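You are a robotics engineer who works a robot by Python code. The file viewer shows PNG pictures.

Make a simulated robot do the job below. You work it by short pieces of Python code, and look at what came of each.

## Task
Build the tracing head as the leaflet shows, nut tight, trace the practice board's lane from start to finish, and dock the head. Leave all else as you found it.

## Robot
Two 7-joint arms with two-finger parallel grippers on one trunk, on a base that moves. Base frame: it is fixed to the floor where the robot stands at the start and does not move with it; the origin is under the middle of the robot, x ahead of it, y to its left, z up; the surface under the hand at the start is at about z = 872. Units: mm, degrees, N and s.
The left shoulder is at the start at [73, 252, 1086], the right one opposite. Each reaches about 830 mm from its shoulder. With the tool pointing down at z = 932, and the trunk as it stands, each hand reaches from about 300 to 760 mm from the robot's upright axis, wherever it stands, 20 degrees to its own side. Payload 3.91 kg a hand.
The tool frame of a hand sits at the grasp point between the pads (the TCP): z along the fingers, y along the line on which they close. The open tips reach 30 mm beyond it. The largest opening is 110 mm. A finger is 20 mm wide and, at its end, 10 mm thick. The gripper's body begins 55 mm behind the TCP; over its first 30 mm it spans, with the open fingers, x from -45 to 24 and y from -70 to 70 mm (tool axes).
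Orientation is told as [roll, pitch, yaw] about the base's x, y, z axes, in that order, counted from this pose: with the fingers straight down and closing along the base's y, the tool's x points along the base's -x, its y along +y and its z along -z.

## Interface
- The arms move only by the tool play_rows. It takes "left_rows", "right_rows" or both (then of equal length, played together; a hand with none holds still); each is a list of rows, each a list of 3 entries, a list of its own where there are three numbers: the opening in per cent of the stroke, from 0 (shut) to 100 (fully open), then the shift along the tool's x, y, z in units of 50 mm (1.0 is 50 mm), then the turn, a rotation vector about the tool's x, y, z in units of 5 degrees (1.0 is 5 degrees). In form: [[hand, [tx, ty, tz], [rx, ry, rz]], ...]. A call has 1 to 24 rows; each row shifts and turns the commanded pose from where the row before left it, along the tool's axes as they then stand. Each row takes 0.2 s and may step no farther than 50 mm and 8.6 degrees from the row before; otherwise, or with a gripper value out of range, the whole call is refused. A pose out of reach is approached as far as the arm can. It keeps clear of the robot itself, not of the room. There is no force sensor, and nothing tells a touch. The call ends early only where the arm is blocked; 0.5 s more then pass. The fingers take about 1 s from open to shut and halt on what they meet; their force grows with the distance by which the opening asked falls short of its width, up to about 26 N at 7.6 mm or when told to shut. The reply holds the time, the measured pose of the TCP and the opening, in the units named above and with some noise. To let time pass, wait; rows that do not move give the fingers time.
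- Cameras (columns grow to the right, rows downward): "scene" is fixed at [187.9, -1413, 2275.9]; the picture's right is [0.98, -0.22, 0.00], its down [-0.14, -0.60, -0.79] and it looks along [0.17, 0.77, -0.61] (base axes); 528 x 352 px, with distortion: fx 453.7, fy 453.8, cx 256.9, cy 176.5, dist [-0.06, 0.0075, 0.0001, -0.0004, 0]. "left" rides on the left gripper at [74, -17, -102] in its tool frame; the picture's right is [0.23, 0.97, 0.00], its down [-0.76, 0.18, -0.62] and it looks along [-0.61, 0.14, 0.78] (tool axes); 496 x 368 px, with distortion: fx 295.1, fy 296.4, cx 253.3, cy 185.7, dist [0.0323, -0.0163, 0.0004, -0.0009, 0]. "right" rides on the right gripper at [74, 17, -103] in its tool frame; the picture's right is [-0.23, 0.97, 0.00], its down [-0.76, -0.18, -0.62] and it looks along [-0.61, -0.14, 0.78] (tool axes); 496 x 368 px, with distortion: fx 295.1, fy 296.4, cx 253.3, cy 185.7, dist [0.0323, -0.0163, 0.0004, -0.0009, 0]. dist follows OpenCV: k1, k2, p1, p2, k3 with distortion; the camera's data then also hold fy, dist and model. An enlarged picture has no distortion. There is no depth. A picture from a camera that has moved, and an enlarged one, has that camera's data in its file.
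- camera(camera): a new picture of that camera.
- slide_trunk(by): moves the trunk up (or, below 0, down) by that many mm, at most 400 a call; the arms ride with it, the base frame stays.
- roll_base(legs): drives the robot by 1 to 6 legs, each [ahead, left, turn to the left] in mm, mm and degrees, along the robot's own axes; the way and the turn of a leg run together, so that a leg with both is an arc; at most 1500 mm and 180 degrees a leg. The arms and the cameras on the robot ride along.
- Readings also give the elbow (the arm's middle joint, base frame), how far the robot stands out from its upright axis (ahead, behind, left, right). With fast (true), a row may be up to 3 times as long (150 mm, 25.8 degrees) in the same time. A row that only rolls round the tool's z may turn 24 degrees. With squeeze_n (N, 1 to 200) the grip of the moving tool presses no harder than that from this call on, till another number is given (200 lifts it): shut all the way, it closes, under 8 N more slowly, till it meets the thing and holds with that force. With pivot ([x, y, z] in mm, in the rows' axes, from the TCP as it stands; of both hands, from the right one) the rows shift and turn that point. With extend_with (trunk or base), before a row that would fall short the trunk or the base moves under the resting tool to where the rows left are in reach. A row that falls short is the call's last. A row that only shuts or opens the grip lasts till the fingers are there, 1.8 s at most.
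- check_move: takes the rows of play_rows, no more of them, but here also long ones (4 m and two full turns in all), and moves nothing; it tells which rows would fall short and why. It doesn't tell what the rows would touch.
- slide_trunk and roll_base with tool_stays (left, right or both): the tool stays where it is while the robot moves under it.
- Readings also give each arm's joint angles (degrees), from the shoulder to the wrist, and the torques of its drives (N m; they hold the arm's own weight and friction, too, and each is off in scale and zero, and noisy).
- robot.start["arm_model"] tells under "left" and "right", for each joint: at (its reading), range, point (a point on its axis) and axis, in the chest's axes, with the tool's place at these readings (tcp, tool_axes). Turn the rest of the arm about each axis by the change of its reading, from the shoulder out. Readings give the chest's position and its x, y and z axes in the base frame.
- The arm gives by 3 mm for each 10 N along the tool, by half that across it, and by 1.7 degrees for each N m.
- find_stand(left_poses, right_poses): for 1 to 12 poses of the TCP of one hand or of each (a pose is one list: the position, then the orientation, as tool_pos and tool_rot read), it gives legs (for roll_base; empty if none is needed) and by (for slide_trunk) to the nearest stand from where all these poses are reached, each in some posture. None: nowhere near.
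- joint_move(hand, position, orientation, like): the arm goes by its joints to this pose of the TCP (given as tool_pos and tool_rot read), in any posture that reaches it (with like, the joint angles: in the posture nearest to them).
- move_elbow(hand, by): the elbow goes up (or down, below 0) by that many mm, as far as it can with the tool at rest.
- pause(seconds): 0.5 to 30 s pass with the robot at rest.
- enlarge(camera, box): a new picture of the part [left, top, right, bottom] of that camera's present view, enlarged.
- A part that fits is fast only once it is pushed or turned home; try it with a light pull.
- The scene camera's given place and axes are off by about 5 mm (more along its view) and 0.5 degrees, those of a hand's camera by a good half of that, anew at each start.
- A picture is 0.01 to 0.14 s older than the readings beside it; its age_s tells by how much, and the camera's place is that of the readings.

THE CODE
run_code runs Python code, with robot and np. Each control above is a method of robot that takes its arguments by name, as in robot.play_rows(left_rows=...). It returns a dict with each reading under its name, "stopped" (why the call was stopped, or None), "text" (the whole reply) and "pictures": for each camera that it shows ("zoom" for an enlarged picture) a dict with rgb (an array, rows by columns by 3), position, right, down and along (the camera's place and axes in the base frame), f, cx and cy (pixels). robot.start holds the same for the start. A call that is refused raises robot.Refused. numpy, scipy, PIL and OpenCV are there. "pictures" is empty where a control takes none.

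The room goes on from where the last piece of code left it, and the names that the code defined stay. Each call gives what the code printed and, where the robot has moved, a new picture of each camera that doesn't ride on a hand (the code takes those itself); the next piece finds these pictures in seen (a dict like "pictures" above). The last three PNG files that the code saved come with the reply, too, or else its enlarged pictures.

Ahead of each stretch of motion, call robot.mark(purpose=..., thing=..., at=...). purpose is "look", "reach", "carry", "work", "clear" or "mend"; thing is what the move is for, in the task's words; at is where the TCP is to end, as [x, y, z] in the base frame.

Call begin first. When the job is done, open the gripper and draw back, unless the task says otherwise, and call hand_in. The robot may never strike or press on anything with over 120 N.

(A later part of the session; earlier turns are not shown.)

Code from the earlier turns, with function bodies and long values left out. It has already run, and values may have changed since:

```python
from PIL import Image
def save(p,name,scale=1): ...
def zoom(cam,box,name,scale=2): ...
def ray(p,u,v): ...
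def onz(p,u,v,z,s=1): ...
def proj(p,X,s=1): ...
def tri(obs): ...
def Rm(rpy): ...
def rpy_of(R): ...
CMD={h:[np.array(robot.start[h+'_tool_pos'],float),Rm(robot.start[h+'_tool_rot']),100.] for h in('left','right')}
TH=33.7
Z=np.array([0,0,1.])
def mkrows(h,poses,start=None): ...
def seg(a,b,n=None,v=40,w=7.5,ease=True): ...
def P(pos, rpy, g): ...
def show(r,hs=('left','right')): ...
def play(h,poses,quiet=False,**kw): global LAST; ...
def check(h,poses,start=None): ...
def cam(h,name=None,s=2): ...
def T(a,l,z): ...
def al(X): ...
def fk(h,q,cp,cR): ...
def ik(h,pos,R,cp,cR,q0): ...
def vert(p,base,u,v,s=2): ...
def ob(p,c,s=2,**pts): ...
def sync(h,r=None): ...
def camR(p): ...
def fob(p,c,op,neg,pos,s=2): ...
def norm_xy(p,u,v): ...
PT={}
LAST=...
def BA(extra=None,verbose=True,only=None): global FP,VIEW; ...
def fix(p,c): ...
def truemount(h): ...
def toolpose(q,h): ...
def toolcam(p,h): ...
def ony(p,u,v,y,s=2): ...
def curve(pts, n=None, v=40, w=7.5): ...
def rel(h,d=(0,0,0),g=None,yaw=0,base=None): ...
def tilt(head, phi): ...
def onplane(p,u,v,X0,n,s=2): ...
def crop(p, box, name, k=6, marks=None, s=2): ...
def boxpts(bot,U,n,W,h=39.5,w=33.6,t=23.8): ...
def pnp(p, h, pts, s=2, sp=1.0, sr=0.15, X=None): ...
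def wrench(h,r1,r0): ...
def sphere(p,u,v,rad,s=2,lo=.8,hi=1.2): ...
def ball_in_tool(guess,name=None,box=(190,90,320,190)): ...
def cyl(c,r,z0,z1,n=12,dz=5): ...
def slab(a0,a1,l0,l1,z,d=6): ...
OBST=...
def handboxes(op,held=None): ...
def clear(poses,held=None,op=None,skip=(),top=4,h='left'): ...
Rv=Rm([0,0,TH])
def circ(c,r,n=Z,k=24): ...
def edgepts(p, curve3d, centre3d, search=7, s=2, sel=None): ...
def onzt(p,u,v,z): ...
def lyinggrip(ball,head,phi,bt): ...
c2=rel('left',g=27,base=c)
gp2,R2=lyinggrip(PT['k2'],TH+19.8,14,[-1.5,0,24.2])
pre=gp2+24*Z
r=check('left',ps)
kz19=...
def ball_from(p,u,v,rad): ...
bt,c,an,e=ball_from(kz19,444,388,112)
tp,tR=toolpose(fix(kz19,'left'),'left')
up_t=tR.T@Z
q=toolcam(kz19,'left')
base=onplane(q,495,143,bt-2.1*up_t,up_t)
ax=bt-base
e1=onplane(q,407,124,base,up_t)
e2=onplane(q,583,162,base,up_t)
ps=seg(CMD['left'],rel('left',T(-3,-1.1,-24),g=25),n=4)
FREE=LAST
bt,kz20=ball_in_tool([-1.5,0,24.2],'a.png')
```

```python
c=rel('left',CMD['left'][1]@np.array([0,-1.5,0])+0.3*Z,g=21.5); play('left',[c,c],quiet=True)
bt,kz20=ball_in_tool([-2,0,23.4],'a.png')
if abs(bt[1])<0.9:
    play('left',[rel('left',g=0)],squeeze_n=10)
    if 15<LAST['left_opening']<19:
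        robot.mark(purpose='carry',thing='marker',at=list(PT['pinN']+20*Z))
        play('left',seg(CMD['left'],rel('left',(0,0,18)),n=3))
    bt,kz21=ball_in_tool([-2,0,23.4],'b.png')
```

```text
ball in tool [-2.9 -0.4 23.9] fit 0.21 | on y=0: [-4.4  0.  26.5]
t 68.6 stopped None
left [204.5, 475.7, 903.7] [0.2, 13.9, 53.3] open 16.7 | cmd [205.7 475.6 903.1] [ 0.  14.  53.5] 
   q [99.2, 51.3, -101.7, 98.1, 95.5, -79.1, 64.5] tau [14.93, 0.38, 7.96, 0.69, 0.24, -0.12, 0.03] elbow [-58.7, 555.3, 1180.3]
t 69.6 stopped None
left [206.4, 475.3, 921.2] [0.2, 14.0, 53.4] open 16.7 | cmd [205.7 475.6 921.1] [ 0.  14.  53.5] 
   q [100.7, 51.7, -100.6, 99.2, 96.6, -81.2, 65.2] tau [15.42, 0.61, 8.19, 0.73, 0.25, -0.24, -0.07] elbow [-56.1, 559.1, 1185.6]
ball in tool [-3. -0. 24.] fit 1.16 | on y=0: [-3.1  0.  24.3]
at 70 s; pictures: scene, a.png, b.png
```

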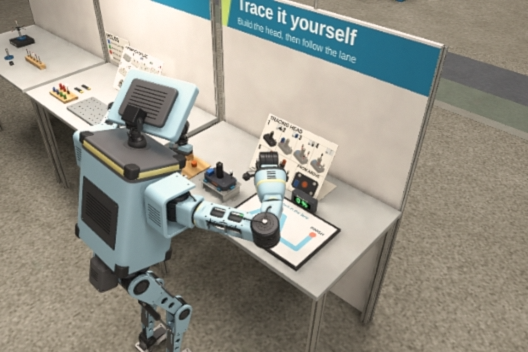

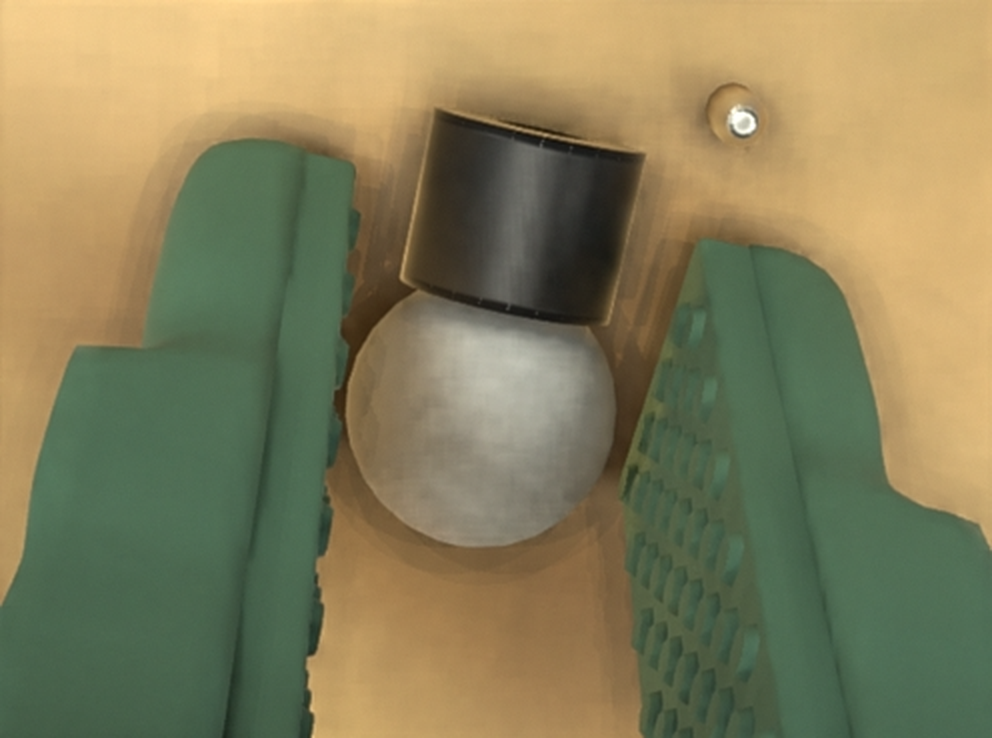

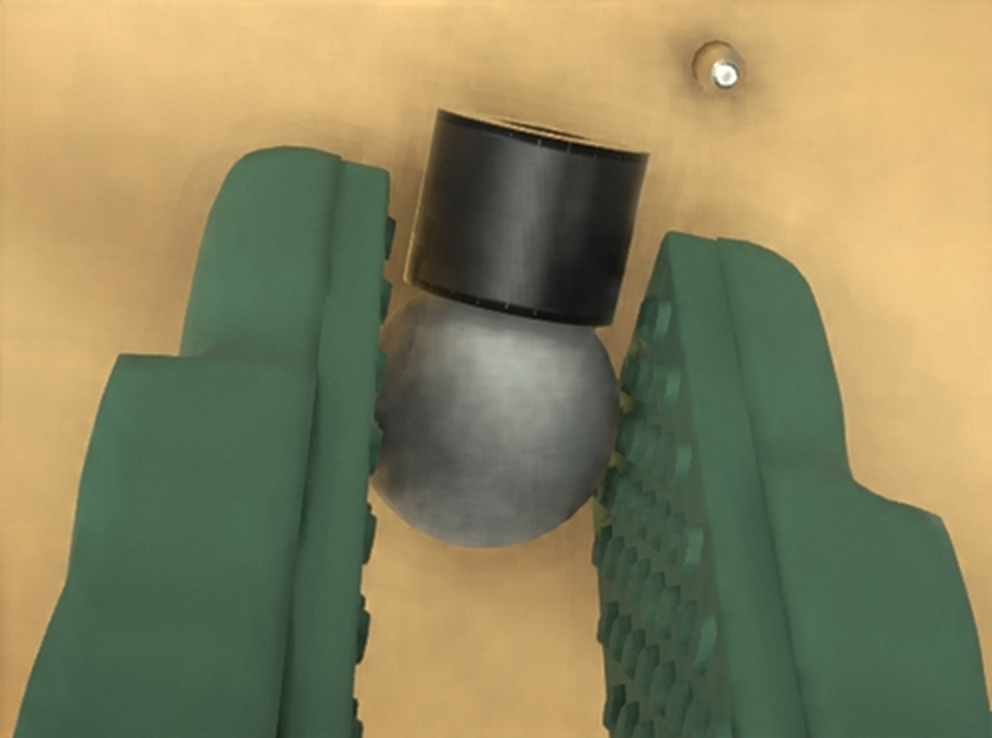

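```python
b2=np.array([-3.0,-0.1,24.0]); ax2=np.array([-17.3,0.1,-6.4]); ax2/=np.linalg.norm(ax2)
print(onplane(toolcam(kz21,'left'),544,131,b2-18.4*ax2,up_t)); base2=b2-18.4*ax2; print(base2)
th=np.degrees(np.arctan2(17.3,6.4)); RN=tilt(TH-22,-th); print(RN@ax2)
hov=PT['pinN']+11*Z-RN@base2; print(al(hov))
ps=curve([CMD['left'],P(CMD['left'][0]+T(-10,0,100),tilt(TH+14,2),0),P(T(385,140,1060),tilt(TH-8,-40),0),P(hov+T(-35,10,45),RN,0),P(hov,RN,0)],v=40,w=7.5); ps+=ps[-1:]*2
clear(ps,held=([-12,-9,15],[17,9,38]),op=17,skip=('postN','rack')); r=check('left',ps)
print(al(hov-190*RN[:,2]),al(hov+RN@np.array([74,-17,-102])),al(LAST['chest position']))
```

```text
[14.3 -0.2 30.4]
[14.3 -0.2 30.4]
[-0.  0.  1.]
[435.1 -15.  991.3]
[(('barrel', 'held'), (16.6, 12)), (('barrel', 'f+'), (16.8, 13)), (('plate', 'held'), (19.2, 17)), (('barrel', 'F+'), (21.7, 17))] of 18
every row is in reach
[ 269.8   51.7 1057.2] [316.2  14.7 957.3] [  16.6   -0.  1222.6]
at 70 s; pictures: scene
```

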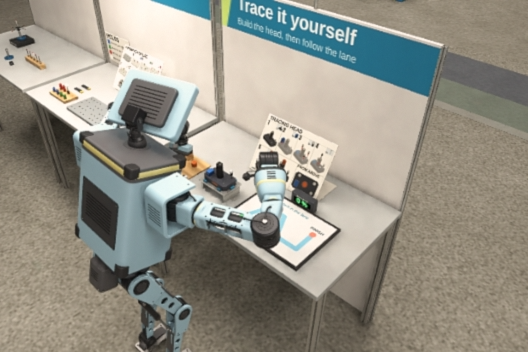

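```python
robot.mark(purpose='carry',thing='marker',at=list(hov))
play('left',ps)
L12=cam('left','a.png')
kz22=zoom('left',[195,50,335,155],'b.png')
s28=zoom('scene',[180,140,268,199],'c.png')
```

```text
t 73.4 stopped None
left [372.3, 230.1, 992.6] [-0.2, -69.6, 11.7] open 16.7 | cmd [370.3 228.9 991.3] [  0.  -69.7  11.7] 
   q [99.1, 18.1, -114.2, 125.1, -3.0, -83.6, 105.6] tau [13.21, -0.11, 7.41, 2.25, -0.74, -0.29, 0.0] elbow [108.7, 472.4, 1159.1]
at 73 s; pictures: scene, a.png, b.png, c.png
```

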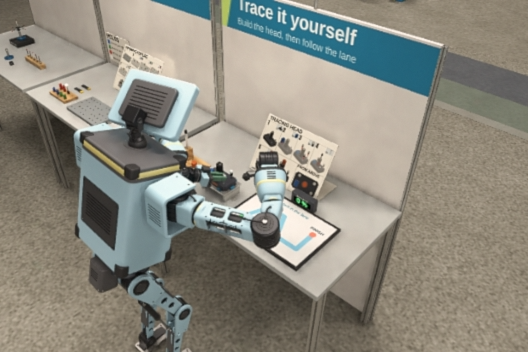

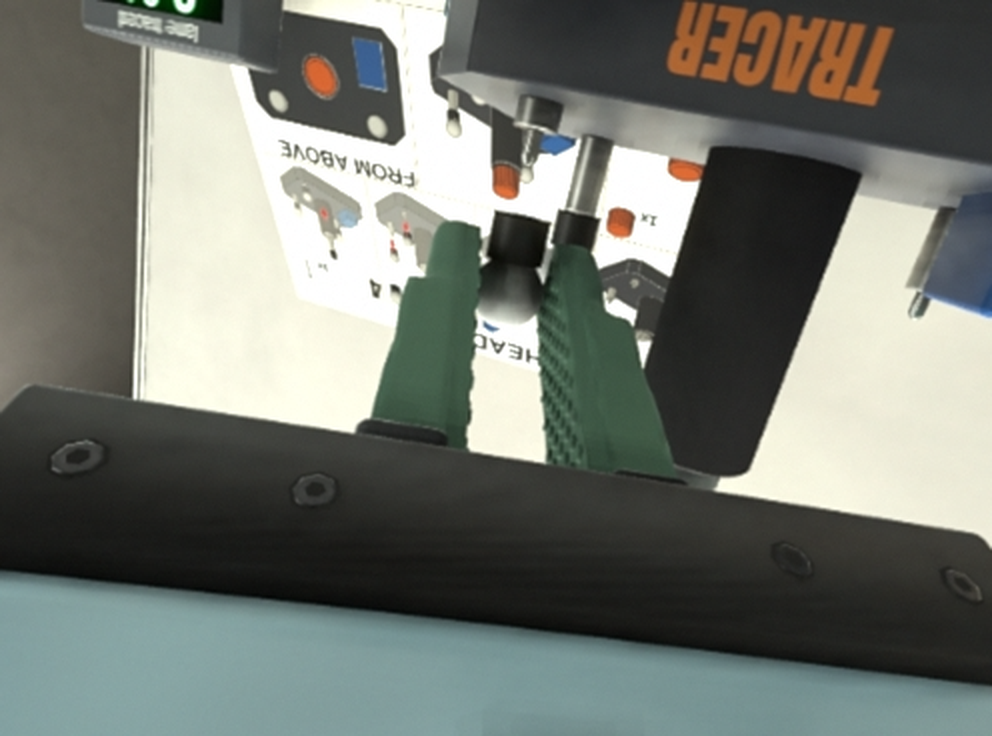

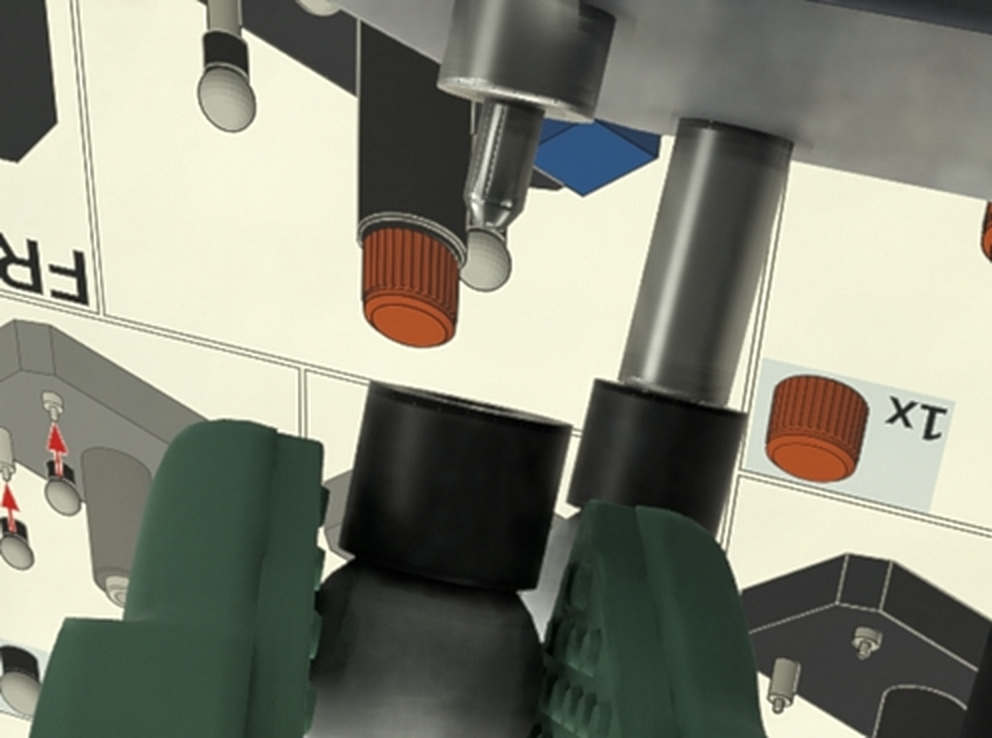

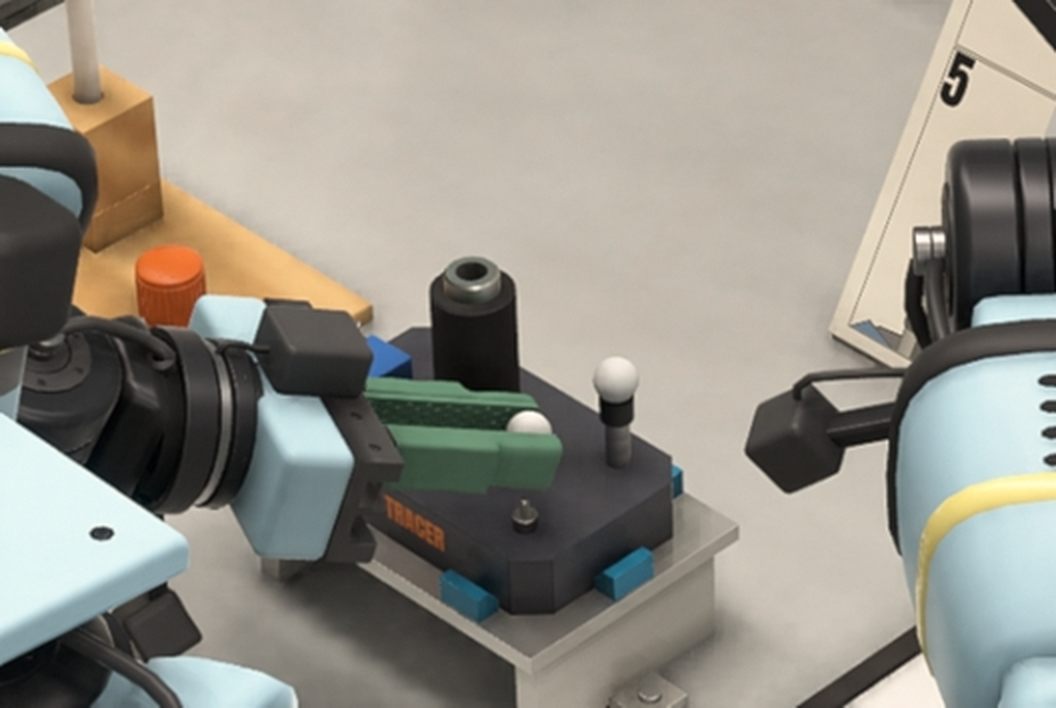

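```python
qs=fix(s28,'scene'); qh=fix(kz22,'left'); tp,tR=toolpose(qh,'left'); print('tool',al(tp),rpy_of(tR),'cmd',al(CMD['left'][0]))
ballw=tp+tR@b2; basew=tp+tR@base2
pinw=onplane(qh,489,226,PT['pinN'],tR[:,2]*[1,1,0]); shw=onplane(qh,517,102,PT['pinN'],tR[:,2]*[1,1,0])
print('ball',al(ballw),'base',al(basew),al(onplane(qh,472,404,basew,tR[:,2]*[1,1,0])),'pin',al(pinw),'shoulder',al(shw))
e=np.cross(qs['along'],Z)
crop(qs,(480,390,580,550),'a.png',6,[(circ(ballw,8.9,ballw-qs['position']),(255,0,0)),([pinw],(0,255,0)),(circ(shw,5),(0,255,0)),(circ(shw-6*Z,5),(0,255,0))])
lf=zoom('left',[120,0,360,180],'b.png'); Image.open('b.png').rotate(180).save('b.png')
```

```text
tool [437.9 -14.9 992.6] [ -0.6 -69.7  12. ] cmd [435.1 -15.  991.3]
ball [459.6 -23.9 987. ] base [459.6 -24.1 968.6] [459.6 -24.1 968.6] pin [456.5 -24.7 957.5] shoulder [456.5 -24.7 950. ]
at 73 s; pictures: a.png, b.png
```

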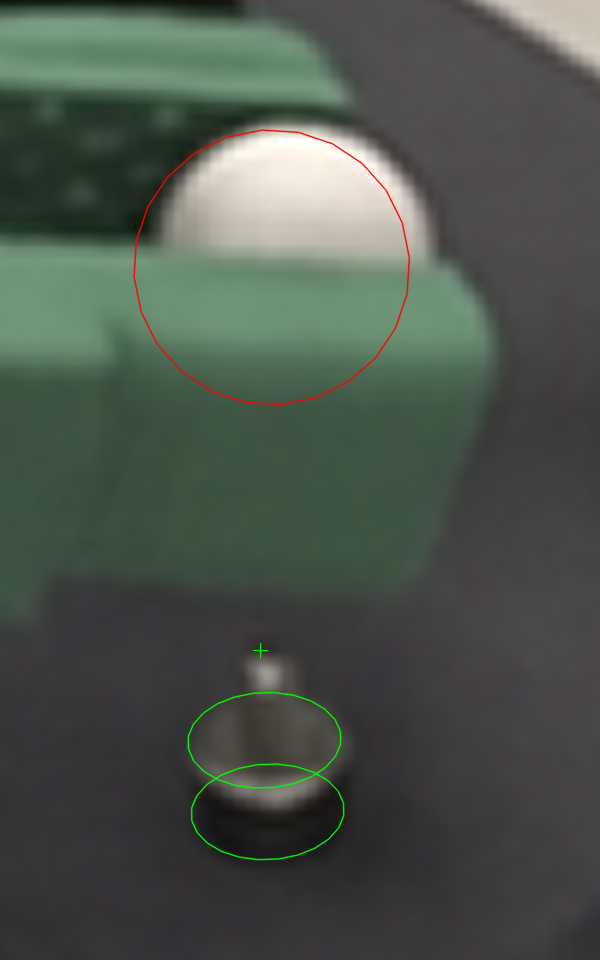

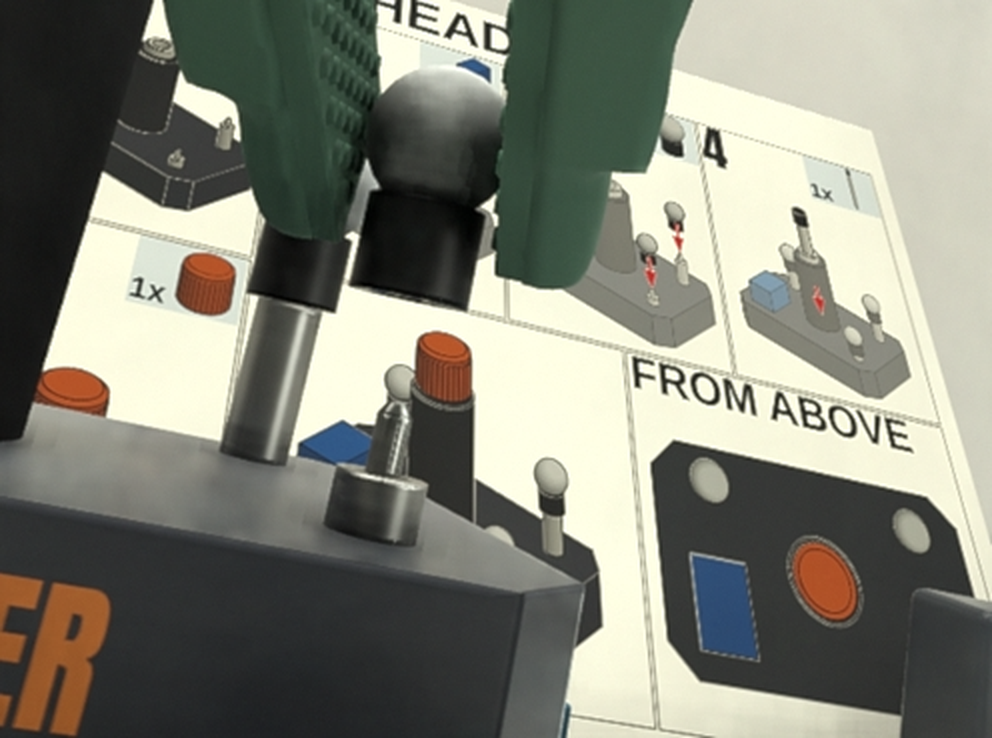

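```python
ps=seg(CMD['left'],rel('left',T(-4.4,-0.25,-8)),n=3); play('left',ps+ps[-1:]*2,squeeze_n=24); FREE=LAST
kz23=zoom('left',[215,75,305,143],'b.png')
s29=zoom('scene',[180,140,268,199],'c.png')
crop(fix(s29,'scene'),(480,390,580,550),'c.png',6)
```

```text
t 74.4 stopped None
left [369.0, 227.1, 983.1] [-0.3, -69.6, 11.7] open 16.3 | cmd [366.8 226.2 983.3] [  0.  -69.7  11.7] 
   q [97.6, 18.0, -114.9, 125.1, -4.7, -84.4, 105.8] tau [13.45, -1.26, 7.26, 1.93, -0.86, -0.21, 0.03] elbow [107.6, 469.8, 1150.3]
at 74 s; pictures: scene, b.png, c.png
```

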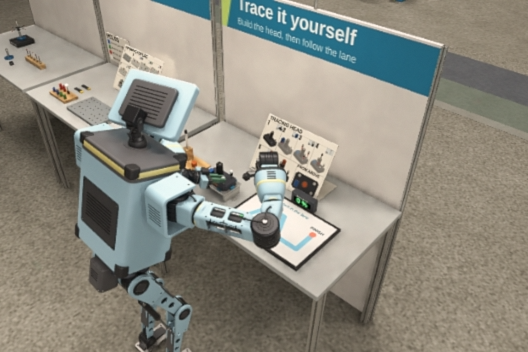

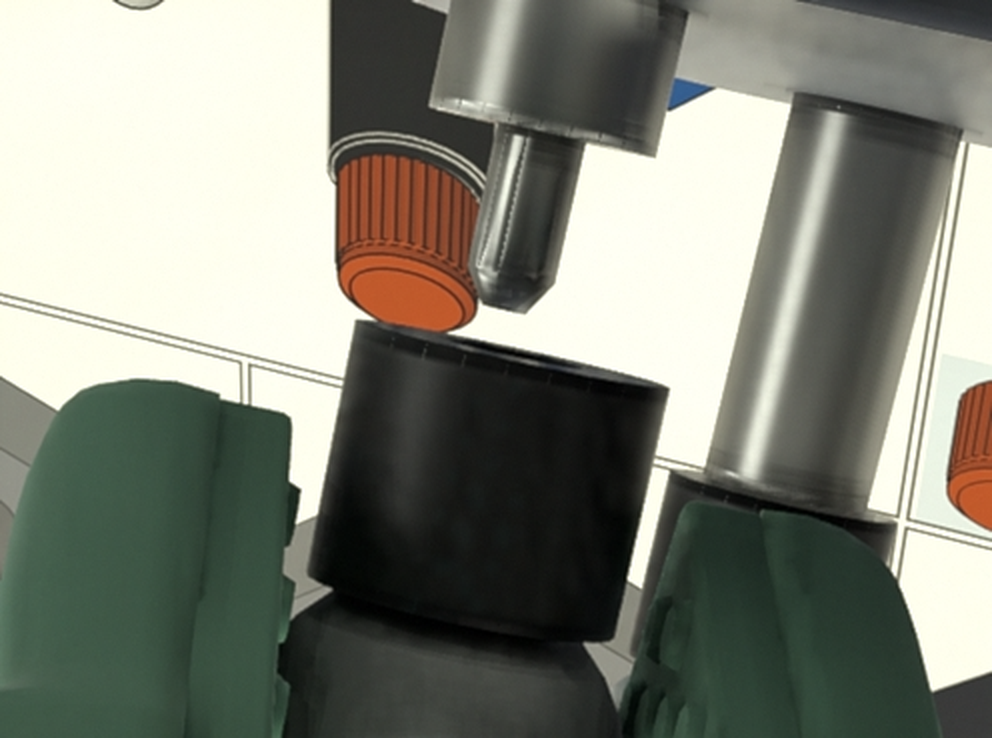

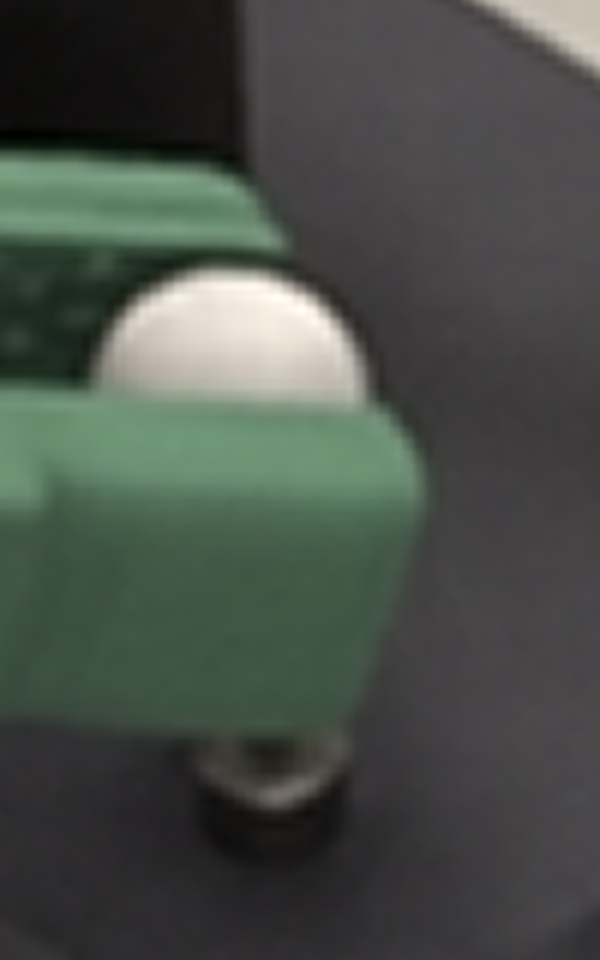

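```python
c=rel('left',T(1.05,-1.15,-0.8)); play('left',[c,c,c]); FREE=LAST
kz24=zoom('left',[215,75,305,143],'b.png')
s30=zoom('scene',[180,140,268,199],'c.png')
crop(fix(s30,'scene'),(480,390,580,550),'c.png',6)
```

```text
t 75.1 stopped None
left [369.6, 226.9, 982.3] [-0.3, -69.6, 11.6] open 16.3 | cmd [368.3 225.9 982.5] [  0.  -69.7  11.7] 
   q [97.5, 17.8, -114.9, 124.6, -4.8, -84.1, 105.9] tau [13.76, -0.92, 7.28, 2.13, -0.85, -0.29, 0.03] elbow [110.9, 469.0, 1147.0]
at 75 s; pictures: scene, b.png, c.png
```

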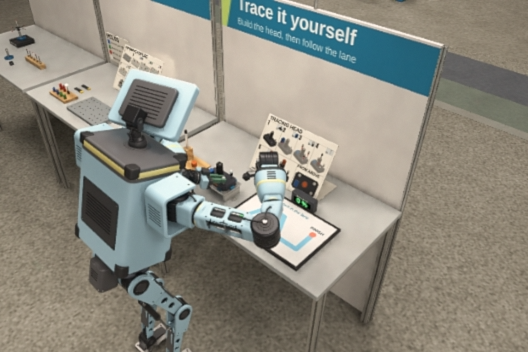

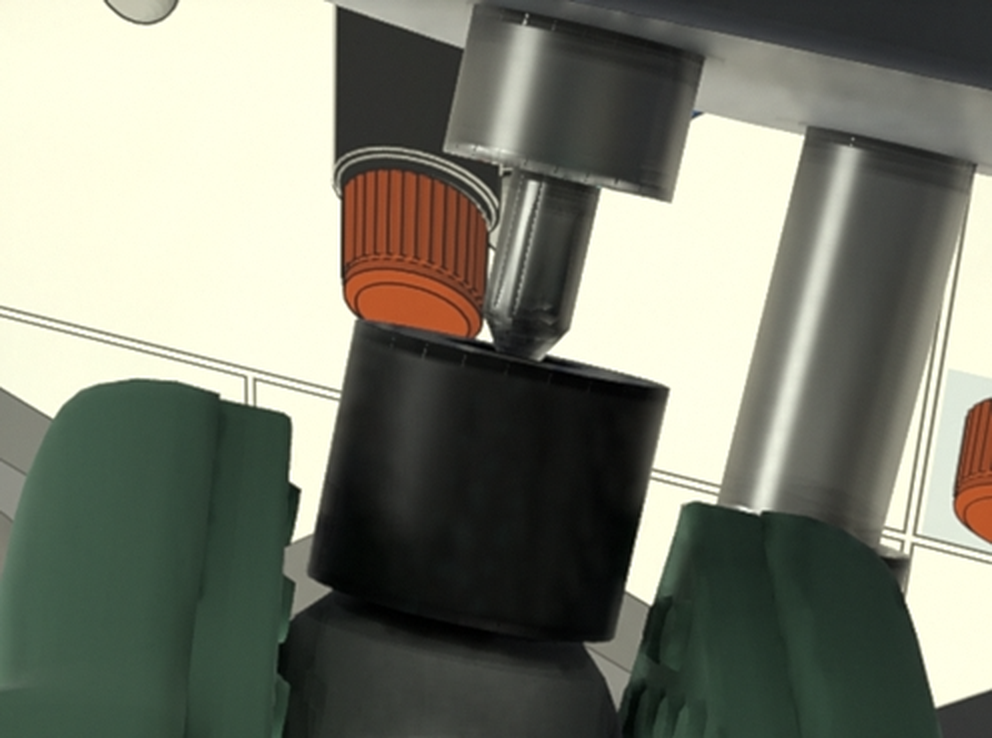

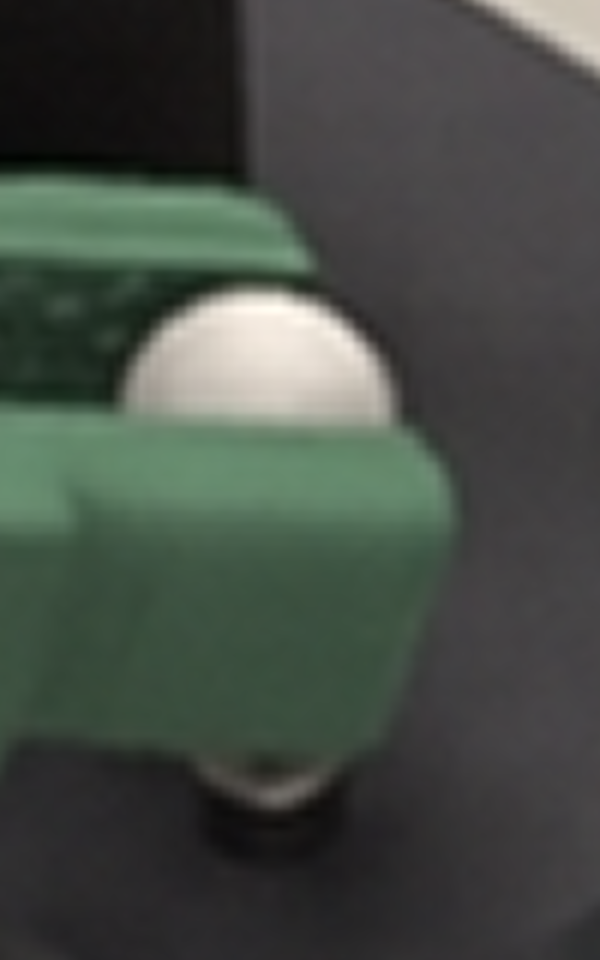

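```python
robot.mark(purpose='work',thing='marker',at=list(CMD['left'][0]-8*Z))
play('left',seg(CMD['left'],rel('left',T(0.1,0.25,-8)),n=4,ease=False),squeeze_n=26); print('F',wrench('left',LAST,FREE))
kz25=zoom('left',[215,75,305,143],'a.png')
F=wrench('left',LAST,FREE)
if F[2]>-6:
    play('left',seg(CMD['left'],rel('left',T(0,0,-8)),n=4,ease=False)); print('F',wrench('left',LAST,FREE))
    kz26=zoom('left',[215,75,305,143],'b.png')
```

```text
t 76.1 stopped None
left [369.7, 226.5, 974.6] [-0.2, -69.7, 11.7] open 16.3 | cmd [368.2 226.1 974.5] [  0.  -69.7  11.7] 
   q [96.6, 17.7, -115.3, 124.0, -5.8, -84.0, 106.0] tau [12.54, -0.8, 6.53, 2.68, -0.68, -0.13, 0.07] elbow [110.1, 470.9, 1143.8]
F [-1.8  0.4 -0.9]
t 77.2 stopped None
left [370.0, 226.2, 973.6] [-0.2, -71.0, 11.9] open 16.6 | cmd [368.2 226.1 966.5] [  0.  -69.7  11.7] 
   q [96.1, 17.2, -116.4, 123.3, -7.8, -84.5, 107.1] tau [5.97, -1.39, 0.57, 1.95, 2.15, 1.29, 0.1] elbow [111.6, 465.7, 1143.0]
F [ -2.   -2.6 -18.3]
at 77 s; pictures: scene, a.png, b.png
```

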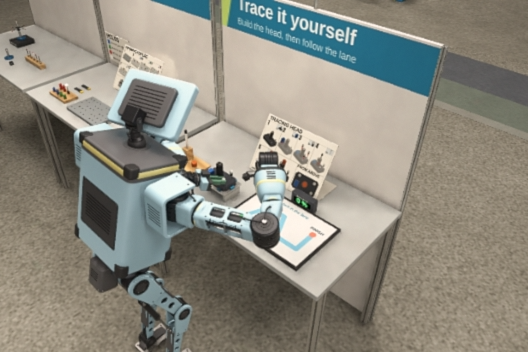

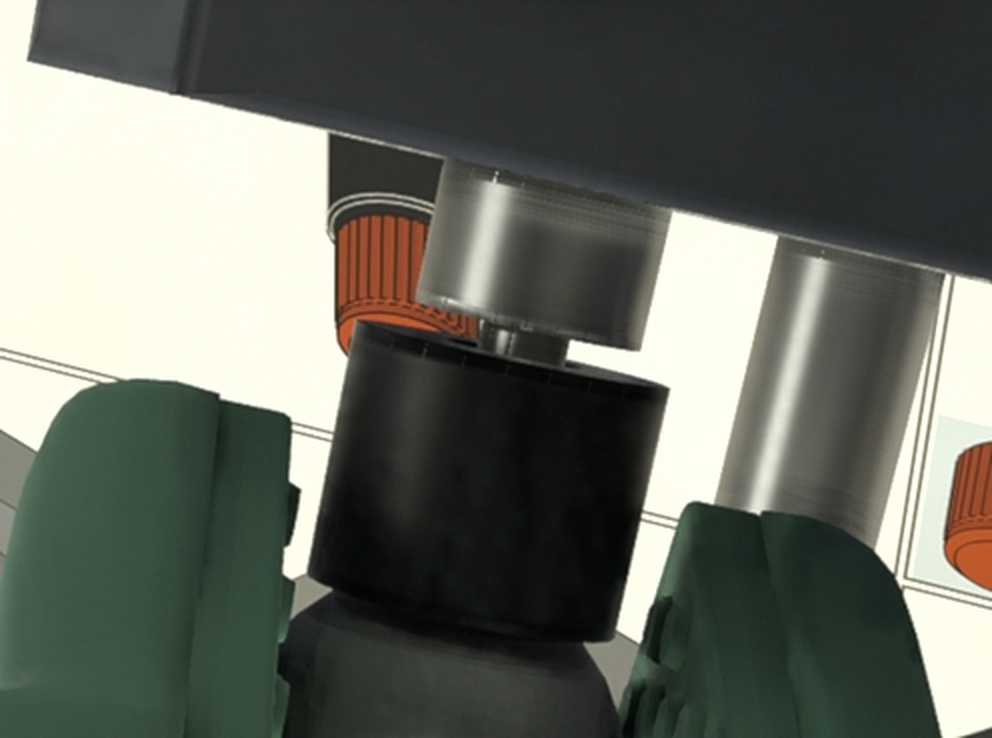

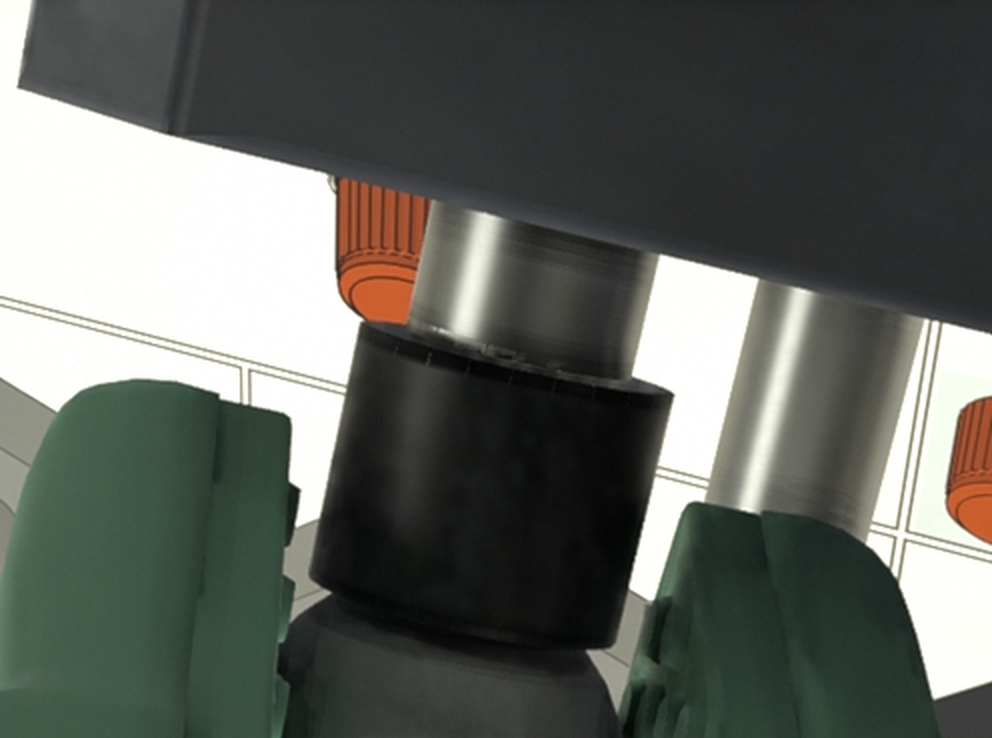

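```python
play('left',seg(CMD['left'],rel('left',T(0,0,10)),n=4)); print('F',wrench('left',LAST,FREE))
kz27=zoom('left',[215,75,305,143],'b.png')
s31=zoom('scene',[180,140,268,199],'c.png')
```

```text
t 78.1 stopped None
left [369.3, 225.8, 973.4] [-0.3, -69.7, 11.9] open 16.6 | cmd [368.2 226.1 976.5] [  0.  -69.7  11.7] 
   q [96.5, 17.6, -115.6, 123.9, -5.8, -83.9, 106.4] tau [14.58, -0.59, 7.78, 2.8, -1.07, -0.21, -0.02] elbow [110.3, 469.8, 1144.3]
F [-1.2  0.1  1.7]
at 78 s; pictures: scene, b.png, c.png
```

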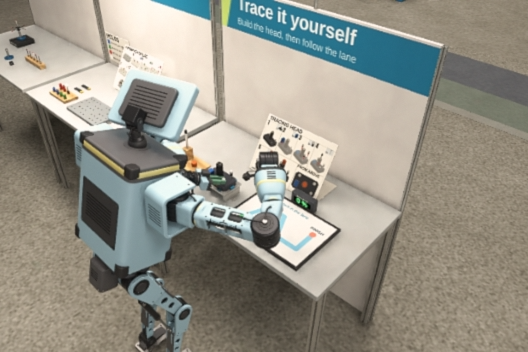

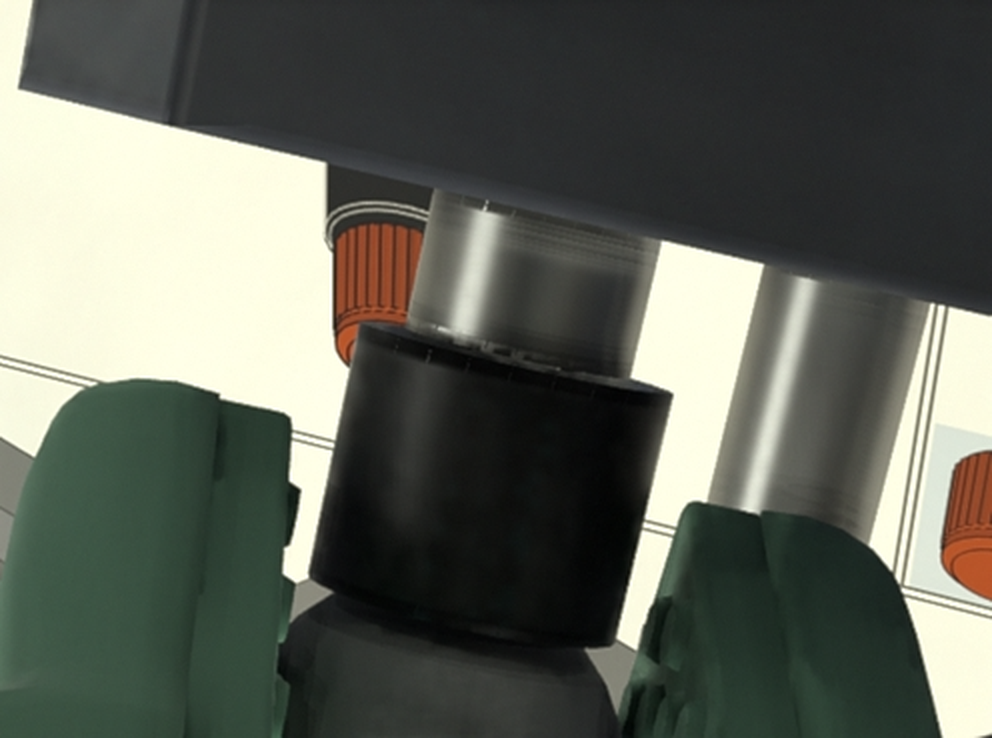

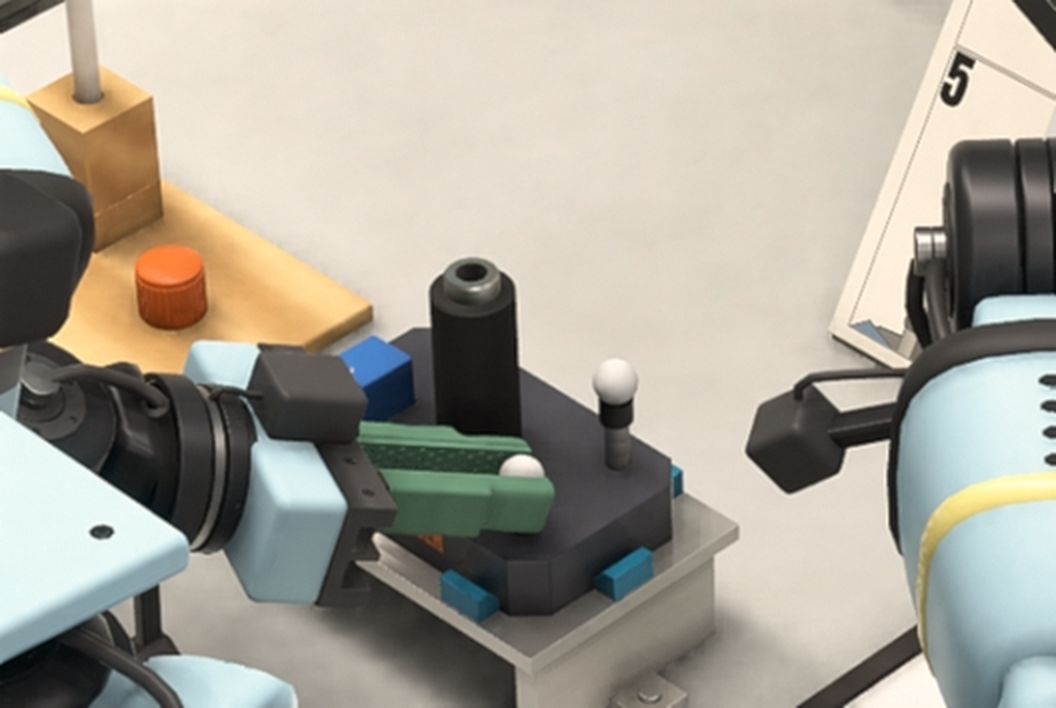

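```python
c=rel('left',T(0,0,2.5)); play('left',[c,c]); print('F',wrench('left',LAST,FREE))
kz27=zoom('left',[215,75,305,143],'b.png')
s32=zoom('scene',[180,140,268,199],'c.png')
```

```text
t 78.8 stopped None
left [369.5, 225.9, 976.6] [-0.9, -69.3, 12.4] open 16.6 | cmd [368.2 226.1 979. ] [  0.  -69.7  11.7] 
   q [96.7, 17.8, -115.2, 124.1, -5.3, -83.8, 106.2] tau [15.96, -0.69, 8.7, 2.62, -1.65, -0.39, -0.19] elbow [109.4, 466.8, 1142.7]
F [-0.2 -0.2  4.5]
at 79 s; pictures: scene, b.png, c.png
```

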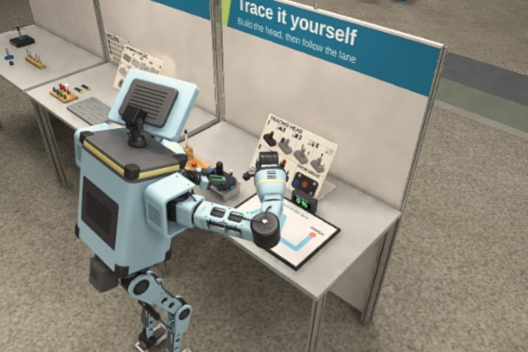

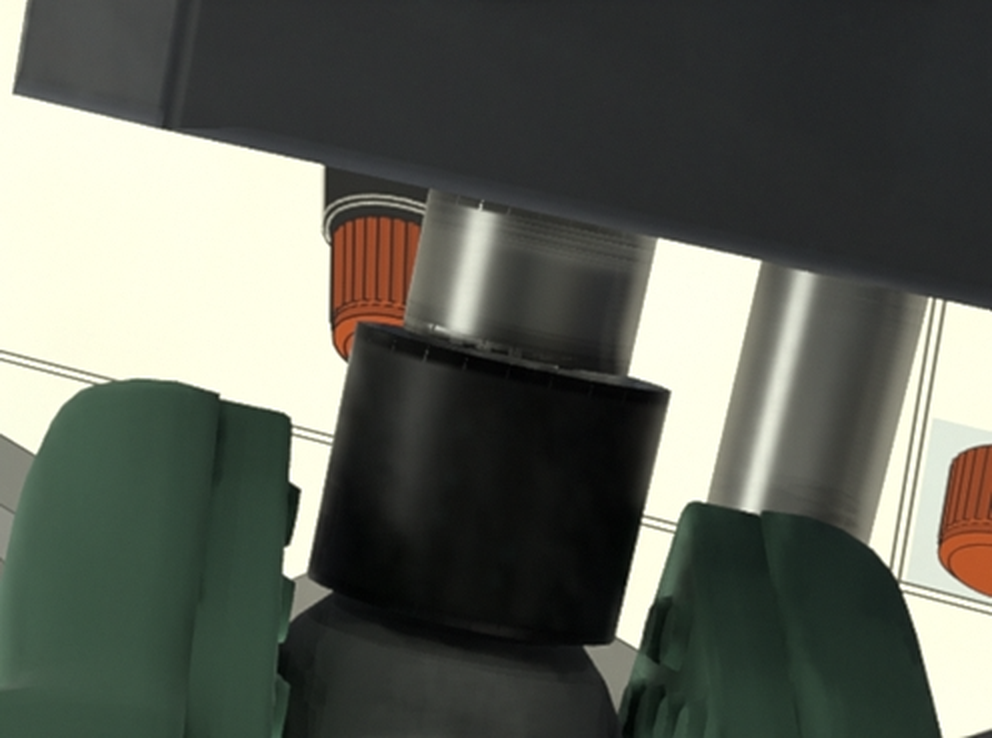

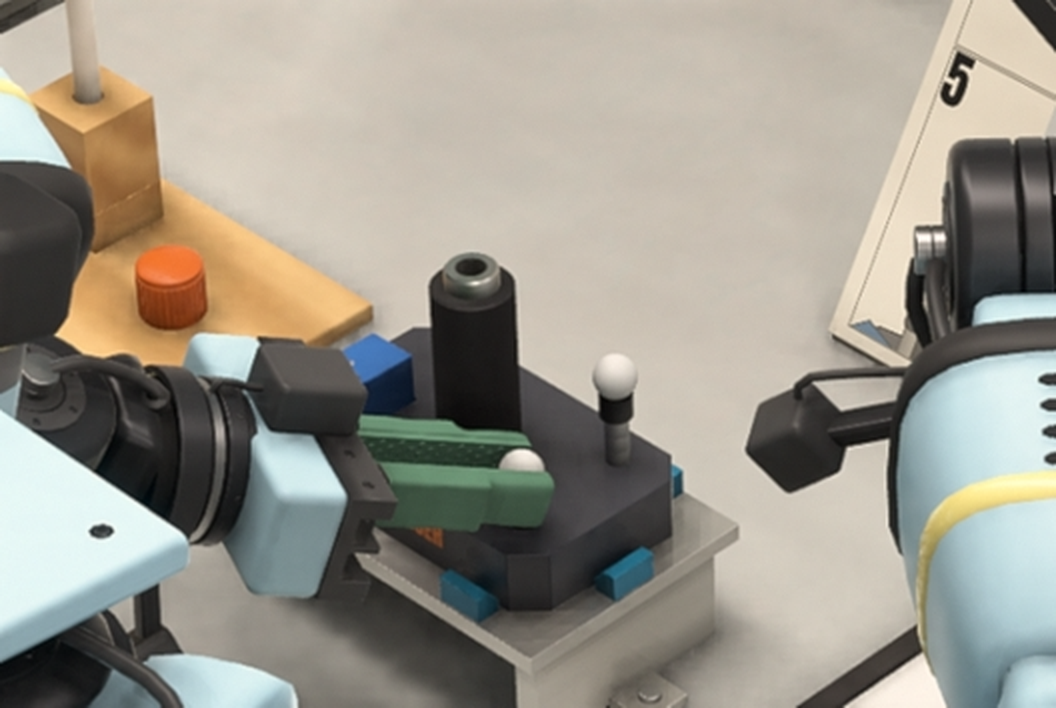

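```python
OBST['markN']=cyl((456.5,-24.5),9,949,977)
robot.mark(purpose='clear',thing='marker',at=list(CMD['left'][0]+T(-40,15,40)))
c=rel('left',(0,0,-3)); c1=rel('left',(0,0,-5.5)); c2=rel('left',g=27,base=c1)
play('left',[c,c1,c2],quiet=True)
kz28=zoom('left',[195,60,335,165],'c.png')
gp1,R1=lyinggrip(PT['k1'],TH-83,22,[-2.5,0,24.5]); pre=gp1+22*Z
ps=curve([CMD['left'],rel('left',T(-55,22,45)),P(T(380,120,1040),tilt(TH-55,-25),30),P(pre+T(-5,10,70),R1,32),P(pre,R1,32)],v=42,w=8); ps+=ps[-1:]
clear(ps,skip=('markN','postN')); r=check('left',ps)
if 'every row' in r['text']:
    robot.mark(purpose='mend',thing='marker',at=list(gp1))
    play('left',ps)
    L13=cam('left','a.png')
    kz29=zoom('left',[190,70,330,175],'b.png')
```

```text
[(('plate', 'f-'), (21.3, 0)), (('plate', 'f+'), (21.4, 0)), (('barrel', 'f+'), (21.8, 0)), (('rack', 'f+'), (22.8, 17))] of 19
every row is in reach
t 83.8 stopped None
left [231.2, 402.9, 923.8] [-0.3, 22.2, -49.2] open 31.2 | cmd [230.5 401.6 924.7] [  0.   22.  -49.3] 
   q [120.0, 26.3, -127.2, 108.2, 90.1, -78.8, -5.2] tau [16.16, 0.04, 6.45, -0.35, -0.13, -0.3, 0.03] elbow [70.5, 505.4, 1265.8]
at 84 s; pictures: scene, c.png, a.png, b.png
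```

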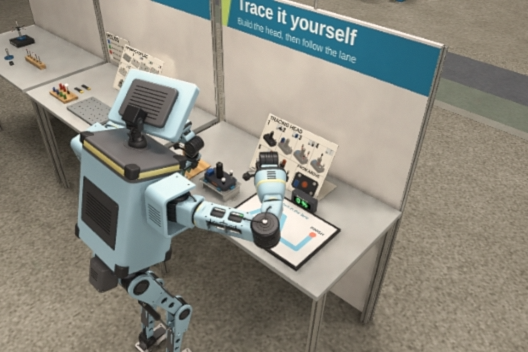

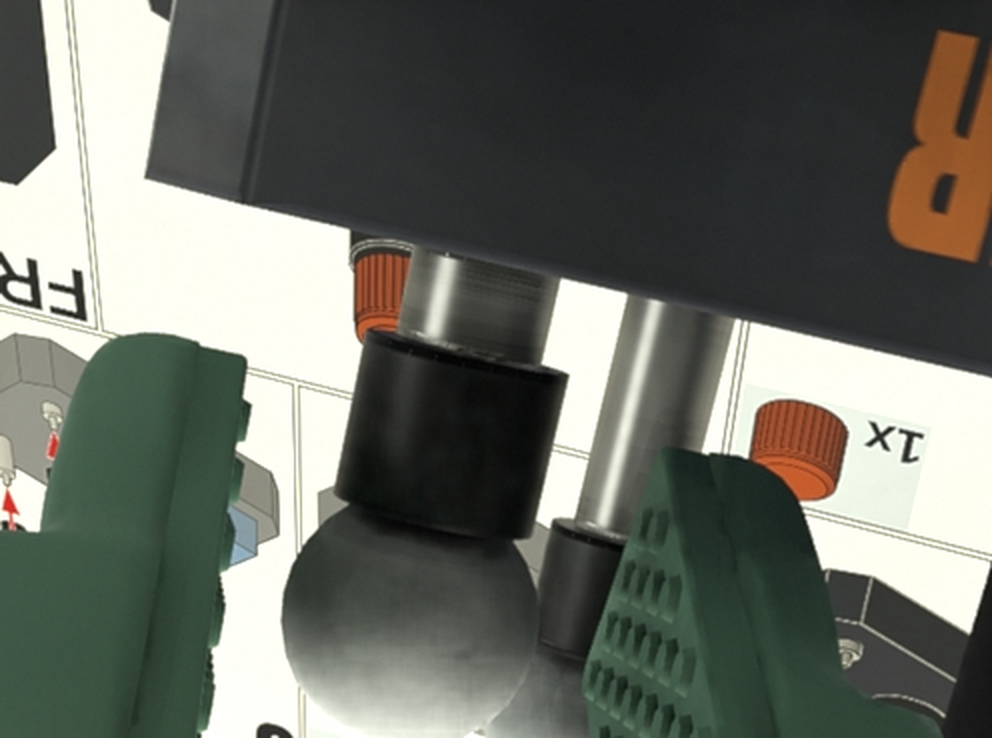

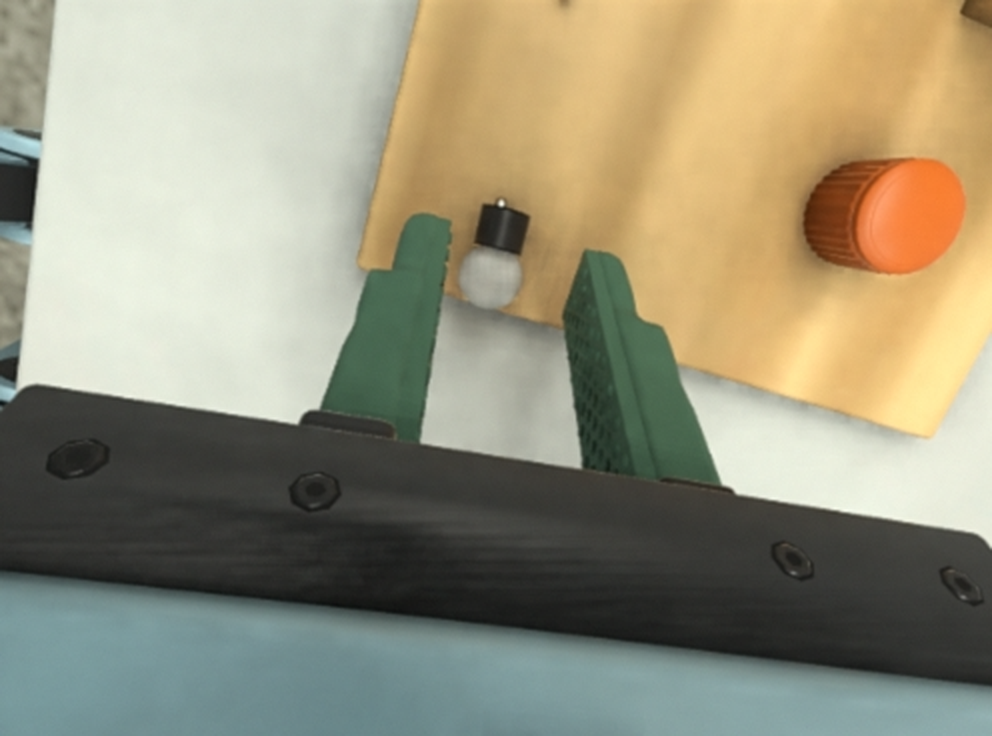

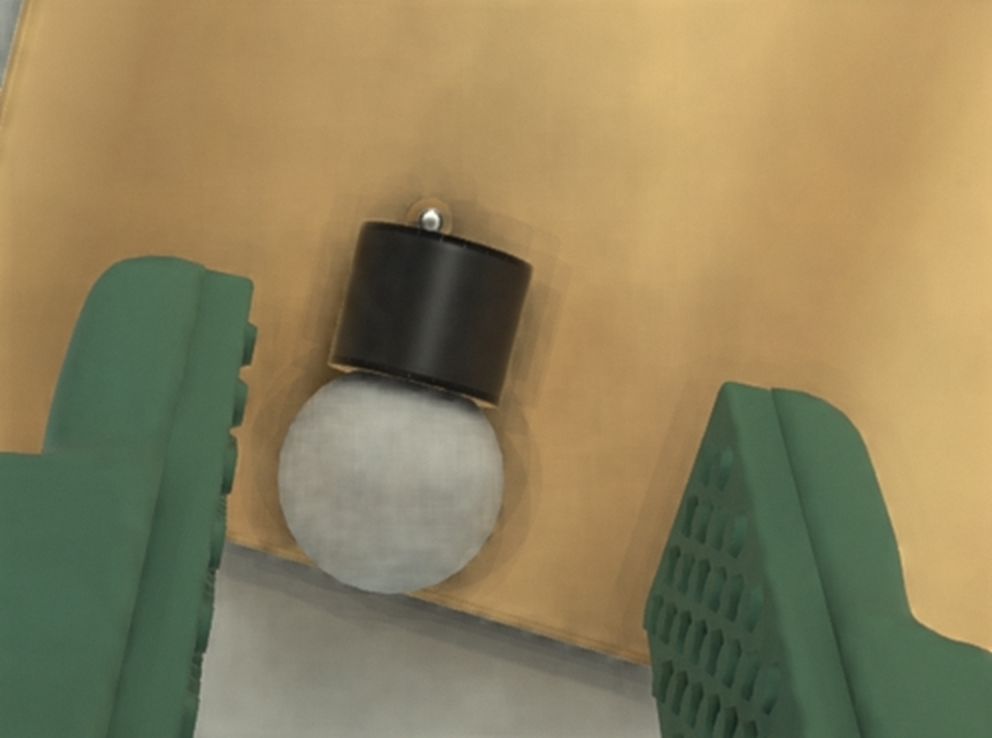

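```python
bt,c,an,e=ball_from(kz29,391,481,112); print('ball in tool',bt,e)
tp,tR=toolpose(fix(kz29,'left'),'left'); print('world',al(tp+tR@bt),'was',al(PT['k1']),'tool',al(tp),rpy_of(tR),'cmd',al(CMD['left'][0]))
up_t=tR.T@Z; q=toolcam(kz29,'left')
base=onplane(q,447,244,bt-2.1*up_t,up_t); ax=bt-base; print('base',base,'axis',ax,np.linalg.norm(ax),'yaw err',np.degrees(np.arctan2(ax[1],np.hypot(ax[0],ax[2]))))
mv=tR@(bt-[-2.5,0,24.5]); print('move',al(mv))
nz1=zoom('left',[385,60,496,150],'a.png')
```

```text
ball in tool [-11.1  -2.9  44.1] 0.1804620997377459
world [413.1 213.2 880. ] was [413.7 213.  879. ] tool [417.  207.2 925. ] [ -0.3  22.1 -49.3] cmd [414.5 206.2 924.7]
base [ 5.2 -2.1 53. ] axis [-16.3  -0.8  -8.9] 18.55094923750605 yaw err -2.409562137344768
move [ -2.9  -0.9 -21.3]
at 84 s; pictures: a.png
```

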